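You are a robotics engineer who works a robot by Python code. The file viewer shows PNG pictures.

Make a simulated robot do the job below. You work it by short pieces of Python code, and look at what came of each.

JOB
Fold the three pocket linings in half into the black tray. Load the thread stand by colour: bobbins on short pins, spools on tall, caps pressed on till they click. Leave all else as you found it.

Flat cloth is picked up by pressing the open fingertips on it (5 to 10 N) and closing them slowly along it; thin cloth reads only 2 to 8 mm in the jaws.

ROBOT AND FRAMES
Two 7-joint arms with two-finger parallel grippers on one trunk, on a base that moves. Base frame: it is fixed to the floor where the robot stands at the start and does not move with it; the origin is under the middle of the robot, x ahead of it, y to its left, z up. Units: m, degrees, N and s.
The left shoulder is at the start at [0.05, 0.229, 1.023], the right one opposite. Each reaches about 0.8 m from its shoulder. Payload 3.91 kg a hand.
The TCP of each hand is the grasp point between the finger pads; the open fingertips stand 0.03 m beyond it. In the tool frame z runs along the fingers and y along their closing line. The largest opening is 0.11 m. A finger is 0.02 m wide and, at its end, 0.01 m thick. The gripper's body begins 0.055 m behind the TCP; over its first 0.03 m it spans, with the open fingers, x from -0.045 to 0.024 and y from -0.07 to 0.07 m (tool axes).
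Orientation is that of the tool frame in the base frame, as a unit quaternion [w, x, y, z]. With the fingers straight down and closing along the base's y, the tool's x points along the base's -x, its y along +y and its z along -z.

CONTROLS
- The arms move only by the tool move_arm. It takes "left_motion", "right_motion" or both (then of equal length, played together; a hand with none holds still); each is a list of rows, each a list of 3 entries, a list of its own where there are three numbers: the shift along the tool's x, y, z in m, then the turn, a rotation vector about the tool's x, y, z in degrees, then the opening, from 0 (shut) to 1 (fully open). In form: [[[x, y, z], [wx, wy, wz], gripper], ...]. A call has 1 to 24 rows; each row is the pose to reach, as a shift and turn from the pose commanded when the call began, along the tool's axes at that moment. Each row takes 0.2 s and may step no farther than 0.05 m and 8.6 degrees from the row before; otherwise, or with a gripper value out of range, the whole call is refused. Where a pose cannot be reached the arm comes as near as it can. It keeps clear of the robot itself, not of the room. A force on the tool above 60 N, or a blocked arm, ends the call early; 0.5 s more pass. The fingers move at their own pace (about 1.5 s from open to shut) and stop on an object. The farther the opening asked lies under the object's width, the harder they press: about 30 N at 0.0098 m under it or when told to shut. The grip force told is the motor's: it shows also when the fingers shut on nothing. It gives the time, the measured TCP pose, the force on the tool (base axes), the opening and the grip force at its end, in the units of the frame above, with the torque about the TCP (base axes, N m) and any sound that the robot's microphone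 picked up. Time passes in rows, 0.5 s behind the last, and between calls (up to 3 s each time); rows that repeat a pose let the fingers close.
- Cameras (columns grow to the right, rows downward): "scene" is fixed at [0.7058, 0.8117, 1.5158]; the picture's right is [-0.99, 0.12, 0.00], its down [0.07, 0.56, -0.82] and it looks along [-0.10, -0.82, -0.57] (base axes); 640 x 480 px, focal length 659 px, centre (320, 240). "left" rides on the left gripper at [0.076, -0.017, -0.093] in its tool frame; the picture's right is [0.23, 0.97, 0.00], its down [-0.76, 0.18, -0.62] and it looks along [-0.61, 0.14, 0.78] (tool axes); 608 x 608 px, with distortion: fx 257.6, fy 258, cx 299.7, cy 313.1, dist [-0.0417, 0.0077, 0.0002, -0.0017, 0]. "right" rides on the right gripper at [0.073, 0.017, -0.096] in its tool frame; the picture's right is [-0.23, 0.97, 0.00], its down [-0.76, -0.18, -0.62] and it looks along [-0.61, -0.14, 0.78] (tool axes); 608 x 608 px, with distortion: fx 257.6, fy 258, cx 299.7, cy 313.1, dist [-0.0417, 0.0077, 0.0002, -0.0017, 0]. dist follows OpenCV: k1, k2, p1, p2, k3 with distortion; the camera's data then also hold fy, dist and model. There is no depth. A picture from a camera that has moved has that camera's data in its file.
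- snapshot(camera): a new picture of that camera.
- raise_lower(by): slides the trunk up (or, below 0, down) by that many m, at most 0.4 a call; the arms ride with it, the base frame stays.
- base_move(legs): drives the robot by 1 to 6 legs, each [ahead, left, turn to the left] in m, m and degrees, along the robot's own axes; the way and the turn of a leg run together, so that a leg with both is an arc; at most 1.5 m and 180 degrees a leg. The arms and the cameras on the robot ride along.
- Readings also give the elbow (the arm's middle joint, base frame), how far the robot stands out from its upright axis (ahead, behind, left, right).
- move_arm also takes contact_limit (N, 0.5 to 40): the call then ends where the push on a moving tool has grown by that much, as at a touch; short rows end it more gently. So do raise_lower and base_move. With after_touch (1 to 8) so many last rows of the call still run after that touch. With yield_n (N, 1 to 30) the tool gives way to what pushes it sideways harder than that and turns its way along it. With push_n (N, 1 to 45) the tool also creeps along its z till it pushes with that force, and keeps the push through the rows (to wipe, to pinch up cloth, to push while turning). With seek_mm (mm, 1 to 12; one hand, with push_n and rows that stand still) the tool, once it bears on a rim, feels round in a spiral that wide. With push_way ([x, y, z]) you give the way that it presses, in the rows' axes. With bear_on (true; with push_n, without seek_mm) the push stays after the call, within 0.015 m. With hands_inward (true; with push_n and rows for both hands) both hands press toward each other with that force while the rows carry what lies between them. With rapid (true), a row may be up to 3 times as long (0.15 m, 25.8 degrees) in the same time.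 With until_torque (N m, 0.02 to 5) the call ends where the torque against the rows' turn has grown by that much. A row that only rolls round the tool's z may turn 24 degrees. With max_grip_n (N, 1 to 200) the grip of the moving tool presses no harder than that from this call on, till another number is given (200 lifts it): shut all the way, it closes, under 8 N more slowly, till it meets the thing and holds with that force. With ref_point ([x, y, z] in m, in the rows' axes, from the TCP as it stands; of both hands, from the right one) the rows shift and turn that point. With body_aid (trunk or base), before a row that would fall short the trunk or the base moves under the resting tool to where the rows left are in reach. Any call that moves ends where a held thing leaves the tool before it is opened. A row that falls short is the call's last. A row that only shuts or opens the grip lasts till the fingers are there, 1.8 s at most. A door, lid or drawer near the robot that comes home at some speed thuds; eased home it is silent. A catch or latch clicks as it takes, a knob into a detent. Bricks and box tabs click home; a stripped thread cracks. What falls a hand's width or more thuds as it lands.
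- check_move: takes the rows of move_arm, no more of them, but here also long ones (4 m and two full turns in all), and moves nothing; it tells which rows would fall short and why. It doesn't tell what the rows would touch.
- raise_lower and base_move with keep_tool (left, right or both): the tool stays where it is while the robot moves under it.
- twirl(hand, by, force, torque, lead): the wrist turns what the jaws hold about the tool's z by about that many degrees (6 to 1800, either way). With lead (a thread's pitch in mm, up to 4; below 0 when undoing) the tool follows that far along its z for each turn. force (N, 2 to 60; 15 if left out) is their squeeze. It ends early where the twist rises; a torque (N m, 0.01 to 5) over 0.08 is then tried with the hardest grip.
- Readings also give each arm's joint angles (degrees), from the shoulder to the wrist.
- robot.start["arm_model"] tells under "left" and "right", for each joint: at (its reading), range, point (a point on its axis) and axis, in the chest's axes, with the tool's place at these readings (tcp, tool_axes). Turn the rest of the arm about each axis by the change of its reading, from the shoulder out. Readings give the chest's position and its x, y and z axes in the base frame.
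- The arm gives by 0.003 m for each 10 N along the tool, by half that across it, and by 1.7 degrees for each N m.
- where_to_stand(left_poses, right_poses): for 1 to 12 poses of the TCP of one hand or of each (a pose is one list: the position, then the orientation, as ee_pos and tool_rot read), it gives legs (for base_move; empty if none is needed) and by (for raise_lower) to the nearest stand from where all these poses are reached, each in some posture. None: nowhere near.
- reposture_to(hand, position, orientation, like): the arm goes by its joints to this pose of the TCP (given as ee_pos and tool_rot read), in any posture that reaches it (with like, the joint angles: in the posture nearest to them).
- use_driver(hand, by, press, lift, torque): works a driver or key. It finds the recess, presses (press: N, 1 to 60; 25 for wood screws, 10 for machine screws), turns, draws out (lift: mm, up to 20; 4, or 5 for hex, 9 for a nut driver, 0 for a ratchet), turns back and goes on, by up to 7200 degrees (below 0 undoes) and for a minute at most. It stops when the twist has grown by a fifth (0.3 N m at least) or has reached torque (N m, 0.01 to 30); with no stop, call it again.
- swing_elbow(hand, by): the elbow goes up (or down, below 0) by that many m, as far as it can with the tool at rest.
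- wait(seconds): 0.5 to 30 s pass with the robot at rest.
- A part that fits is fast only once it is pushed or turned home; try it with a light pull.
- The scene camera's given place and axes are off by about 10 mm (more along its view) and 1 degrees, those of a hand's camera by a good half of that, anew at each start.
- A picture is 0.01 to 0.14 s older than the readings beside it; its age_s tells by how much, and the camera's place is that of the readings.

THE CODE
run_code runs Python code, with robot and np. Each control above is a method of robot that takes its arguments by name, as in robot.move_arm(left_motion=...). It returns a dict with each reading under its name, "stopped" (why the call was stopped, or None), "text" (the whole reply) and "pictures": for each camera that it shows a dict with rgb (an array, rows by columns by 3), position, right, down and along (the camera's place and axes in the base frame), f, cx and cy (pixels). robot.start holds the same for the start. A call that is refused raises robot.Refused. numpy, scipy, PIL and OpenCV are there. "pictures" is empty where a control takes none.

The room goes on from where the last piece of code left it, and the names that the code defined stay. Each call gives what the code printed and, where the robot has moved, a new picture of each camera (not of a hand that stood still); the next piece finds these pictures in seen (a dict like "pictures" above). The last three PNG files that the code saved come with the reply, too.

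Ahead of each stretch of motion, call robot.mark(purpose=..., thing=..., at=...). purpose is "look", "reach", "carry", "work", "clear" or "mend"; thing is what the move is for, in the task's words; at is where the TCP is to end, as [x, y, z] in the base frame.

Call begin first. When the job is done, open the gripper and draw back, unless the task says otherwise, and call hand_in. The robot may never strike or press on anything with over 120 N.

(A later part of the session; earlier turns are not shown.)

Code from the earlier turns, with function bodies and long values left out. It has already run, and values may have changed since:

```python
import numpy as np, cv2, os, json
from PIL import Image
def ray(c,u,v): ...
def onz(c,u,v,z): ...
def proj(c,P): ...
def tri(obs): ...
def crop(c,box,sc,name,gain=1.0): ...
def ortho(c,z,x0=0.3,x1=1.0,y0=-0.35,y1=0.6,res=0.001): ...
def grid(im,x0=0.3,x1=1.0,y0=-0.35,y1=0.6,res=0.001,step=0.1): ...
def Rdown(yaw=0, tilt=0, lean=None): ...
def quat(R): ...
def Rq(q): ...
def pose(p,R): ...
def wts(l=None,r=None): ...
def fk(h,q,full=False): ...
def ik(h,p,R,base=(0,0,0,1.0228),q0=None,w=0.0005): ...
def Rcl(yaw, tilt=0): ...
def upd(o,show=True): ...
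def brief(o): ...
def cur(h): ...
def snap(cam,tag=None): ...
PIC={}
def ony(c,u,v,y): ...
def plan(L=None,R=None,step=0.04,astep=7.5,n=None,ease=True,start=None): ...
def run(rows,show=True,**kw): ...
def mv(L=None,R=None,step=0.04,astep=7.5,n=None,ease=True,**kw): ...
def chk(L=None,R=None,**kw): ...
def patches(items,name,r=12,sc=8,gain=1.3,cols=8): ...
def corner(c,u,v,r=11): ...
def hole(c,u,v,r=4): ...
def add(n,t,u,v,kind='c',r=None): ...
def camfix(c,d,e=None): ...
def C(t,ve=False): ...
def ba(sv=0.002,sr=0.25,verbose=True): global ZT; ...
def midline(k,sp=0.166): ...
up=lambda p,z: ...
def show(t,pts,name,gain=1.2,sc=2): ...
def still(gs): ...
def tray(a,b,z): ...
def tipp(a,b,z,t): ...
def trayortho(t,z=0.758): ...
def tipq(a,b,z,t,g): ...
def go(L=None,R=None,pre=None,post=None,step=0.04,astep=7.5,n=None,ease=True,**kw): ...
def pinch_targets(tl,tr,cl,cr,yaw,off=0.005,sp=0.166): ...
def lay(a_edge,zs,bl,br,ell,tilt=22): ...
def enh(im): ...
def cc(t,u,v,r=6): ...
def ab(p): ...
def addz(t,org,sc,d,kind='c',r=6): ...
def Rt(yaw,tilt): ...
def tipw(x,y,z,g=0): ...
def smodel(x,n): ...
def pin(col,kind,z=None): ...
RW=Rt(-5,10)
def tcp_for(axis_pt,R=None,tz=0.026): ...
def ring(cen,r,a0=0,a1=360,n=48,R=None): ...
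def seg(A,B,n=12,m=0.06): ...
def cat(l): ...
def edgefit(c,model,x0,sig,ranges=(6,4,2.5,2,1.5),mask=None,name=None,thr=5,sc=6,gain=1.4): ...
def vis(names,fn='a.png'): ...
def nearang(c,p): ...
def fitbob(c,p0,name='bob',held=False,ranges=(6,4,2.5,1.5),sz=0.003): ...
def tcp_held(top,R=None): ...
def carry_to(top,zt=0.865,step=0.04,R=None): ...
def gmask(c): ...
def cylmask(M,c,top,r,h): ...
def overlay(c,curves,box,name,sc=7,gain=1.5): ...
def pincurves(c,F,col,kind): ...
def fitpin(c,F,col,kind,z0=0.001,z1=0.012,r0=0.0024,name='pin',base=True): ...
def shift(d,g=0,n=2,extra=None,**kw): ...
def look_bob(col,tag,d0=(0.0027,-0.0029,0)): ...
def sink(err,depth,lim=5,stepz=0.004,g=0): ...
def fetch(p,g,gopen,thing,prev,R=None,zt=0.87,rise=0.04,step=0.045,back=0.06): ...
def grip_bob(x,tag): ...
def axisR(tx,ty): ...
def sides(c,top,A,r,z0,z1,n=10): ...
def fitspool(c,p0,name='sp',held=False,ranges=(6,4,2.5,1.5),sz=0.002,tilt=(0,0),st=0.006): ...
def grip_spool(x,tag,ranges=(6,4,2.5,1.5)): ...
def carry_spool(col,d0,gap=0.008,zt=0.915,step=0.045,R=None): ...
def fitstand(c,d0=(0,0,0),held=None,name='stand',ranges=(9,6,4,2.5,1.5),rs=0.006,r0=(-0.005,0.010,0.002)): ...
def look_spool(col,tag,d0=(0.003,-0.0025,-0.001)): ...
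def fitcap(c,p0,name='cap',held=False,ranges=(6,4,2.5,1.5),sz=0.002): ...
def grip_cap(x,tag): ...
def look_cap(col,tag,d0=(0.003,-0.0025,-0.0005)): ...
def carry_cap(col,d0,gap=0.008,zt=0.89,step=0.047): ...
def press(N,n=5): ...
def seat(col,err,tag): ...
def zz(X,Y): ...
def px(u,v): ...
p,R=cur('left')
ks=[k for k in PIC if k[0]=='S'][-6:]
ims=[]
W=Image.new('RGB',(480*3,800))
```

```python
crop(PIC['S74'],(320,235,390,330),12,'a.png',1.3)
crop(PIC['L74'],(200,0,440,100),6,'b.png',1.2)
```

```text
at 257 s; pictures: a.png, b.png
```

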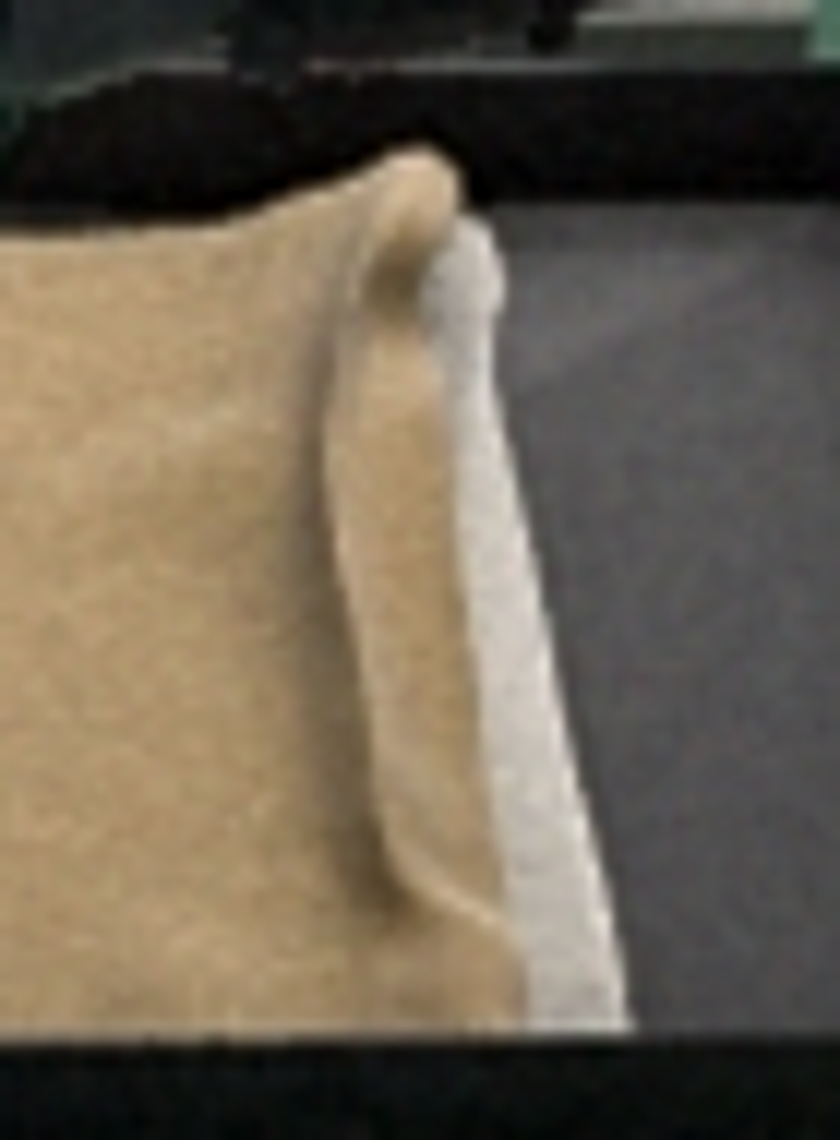

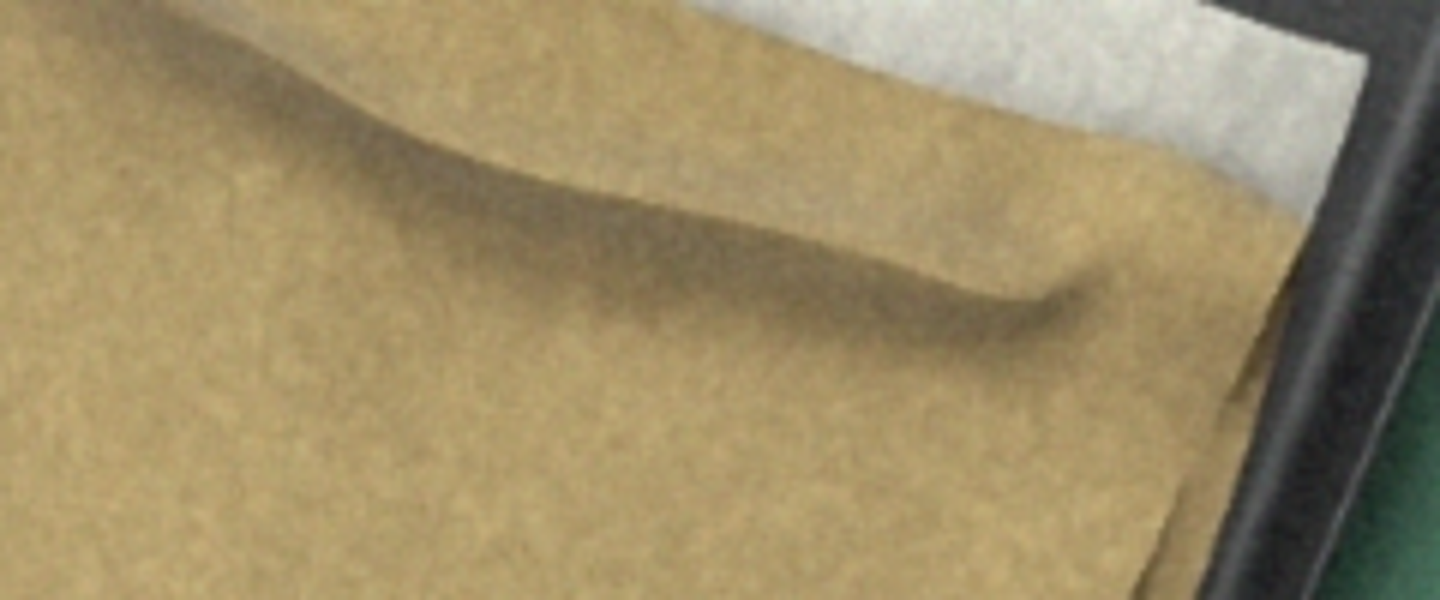

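```python
cs,cl=C('S74'),C('L74')
S=lambda u,v:(320+u/12-0.5,235+v/12-0.5)
Lp=lambda u,v:(200+u/6-0.5,v/6-0.5)
print('crest left end',tri([(cs,*S(390,865)),(cl,*Lp(1020,300))]))
# crest polyline in scene -> for each z see where it lands in left picture
crest_s=[(385,820),(370,720),(345,600),(328,450),(340,340)]
crest_l=[(1020,300),(820,245),(620,200),(450,150),(300,75),(170,0)]
for z in (0.765,0.77,0.775,0.78,0.785,0.79):
    a=np.array([onz(cs,*S(*p),z)[:2] for p in crest_s]); b=np.array([onz(cl,*Lp(*p),z)[:2] for p in crest_l])
    print(z,[round(float(np.interp(-q[1],-b[:,1],b[:,0])-q[0]),4) for q in a], np.round(a[:,1],3))
# far end tip: assume it lies at the cloth's right edge y
o,d=ray(cs,*S(420,148))
for y in (-0.22,-0.23,-0.24): print(y,o+d*(y-o[1])/d[1])
o,d=ray(cs,*S(100,238))
for y in (-0.22,-0.23,-0.24): print('flat edge',y,o+d*(y-o[1])/d[1])
```

```text
crest left end (array([ 0.5309, -0.064 ,  0.7657]), [4.855527233516476e-05, 4.85552723352023e-05])
0.765 [0.0005, 0.0009, 0.0007, -0.0015, -0.0005] [-0.075 -0.098 -0.127 -0.165 -0.194]
0.77 [-0.0, 0.0002, 0.0002, -0.0011, -0.0013] [-0.069 -0.092 -0.121 -0.159 -0.187]
0.775 [-0.0007, -0.0004, -0.0006, -0.0007, -0.0013] [-0.063 -0.086 -0.115 -0.152 -0.18 ]
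0.78 [-0.0016, -0.001, -0.0014, -0.0003, -0.0006] [-0.057 -0.08  -0.109 -0.146 -0.174]
0.785 [-0.0025, -0.0016, -0.0021, -0.0008, 0.0001] [-0.051 -0.074 -0.102 -0.139 -0.167]
0.79 [-0.0034, -0.0022, -0.0029, -0.0012, 0.0006] [-0.046 -0.068 -0.096 -0.133 -0.16 ]
-0.22 [ 0.5026 -0.22    0.7832]
-0.23 [ 0.5007 -0.23    0.7761]
-0.24 [ 0.4988 -0.24    0.769 ]
flat edge -0.22 [ 0.5545 -0.22    0.7688]
flat edge -0.23 [ 0.5531 -0.23    0.7615]
flat edge -0.24 [ 0.5517 -0.24    0.7543]
at 257 s; pictures: none, as the robot has not moved
```

Request:
hand_in()

```text
Handed in.
```

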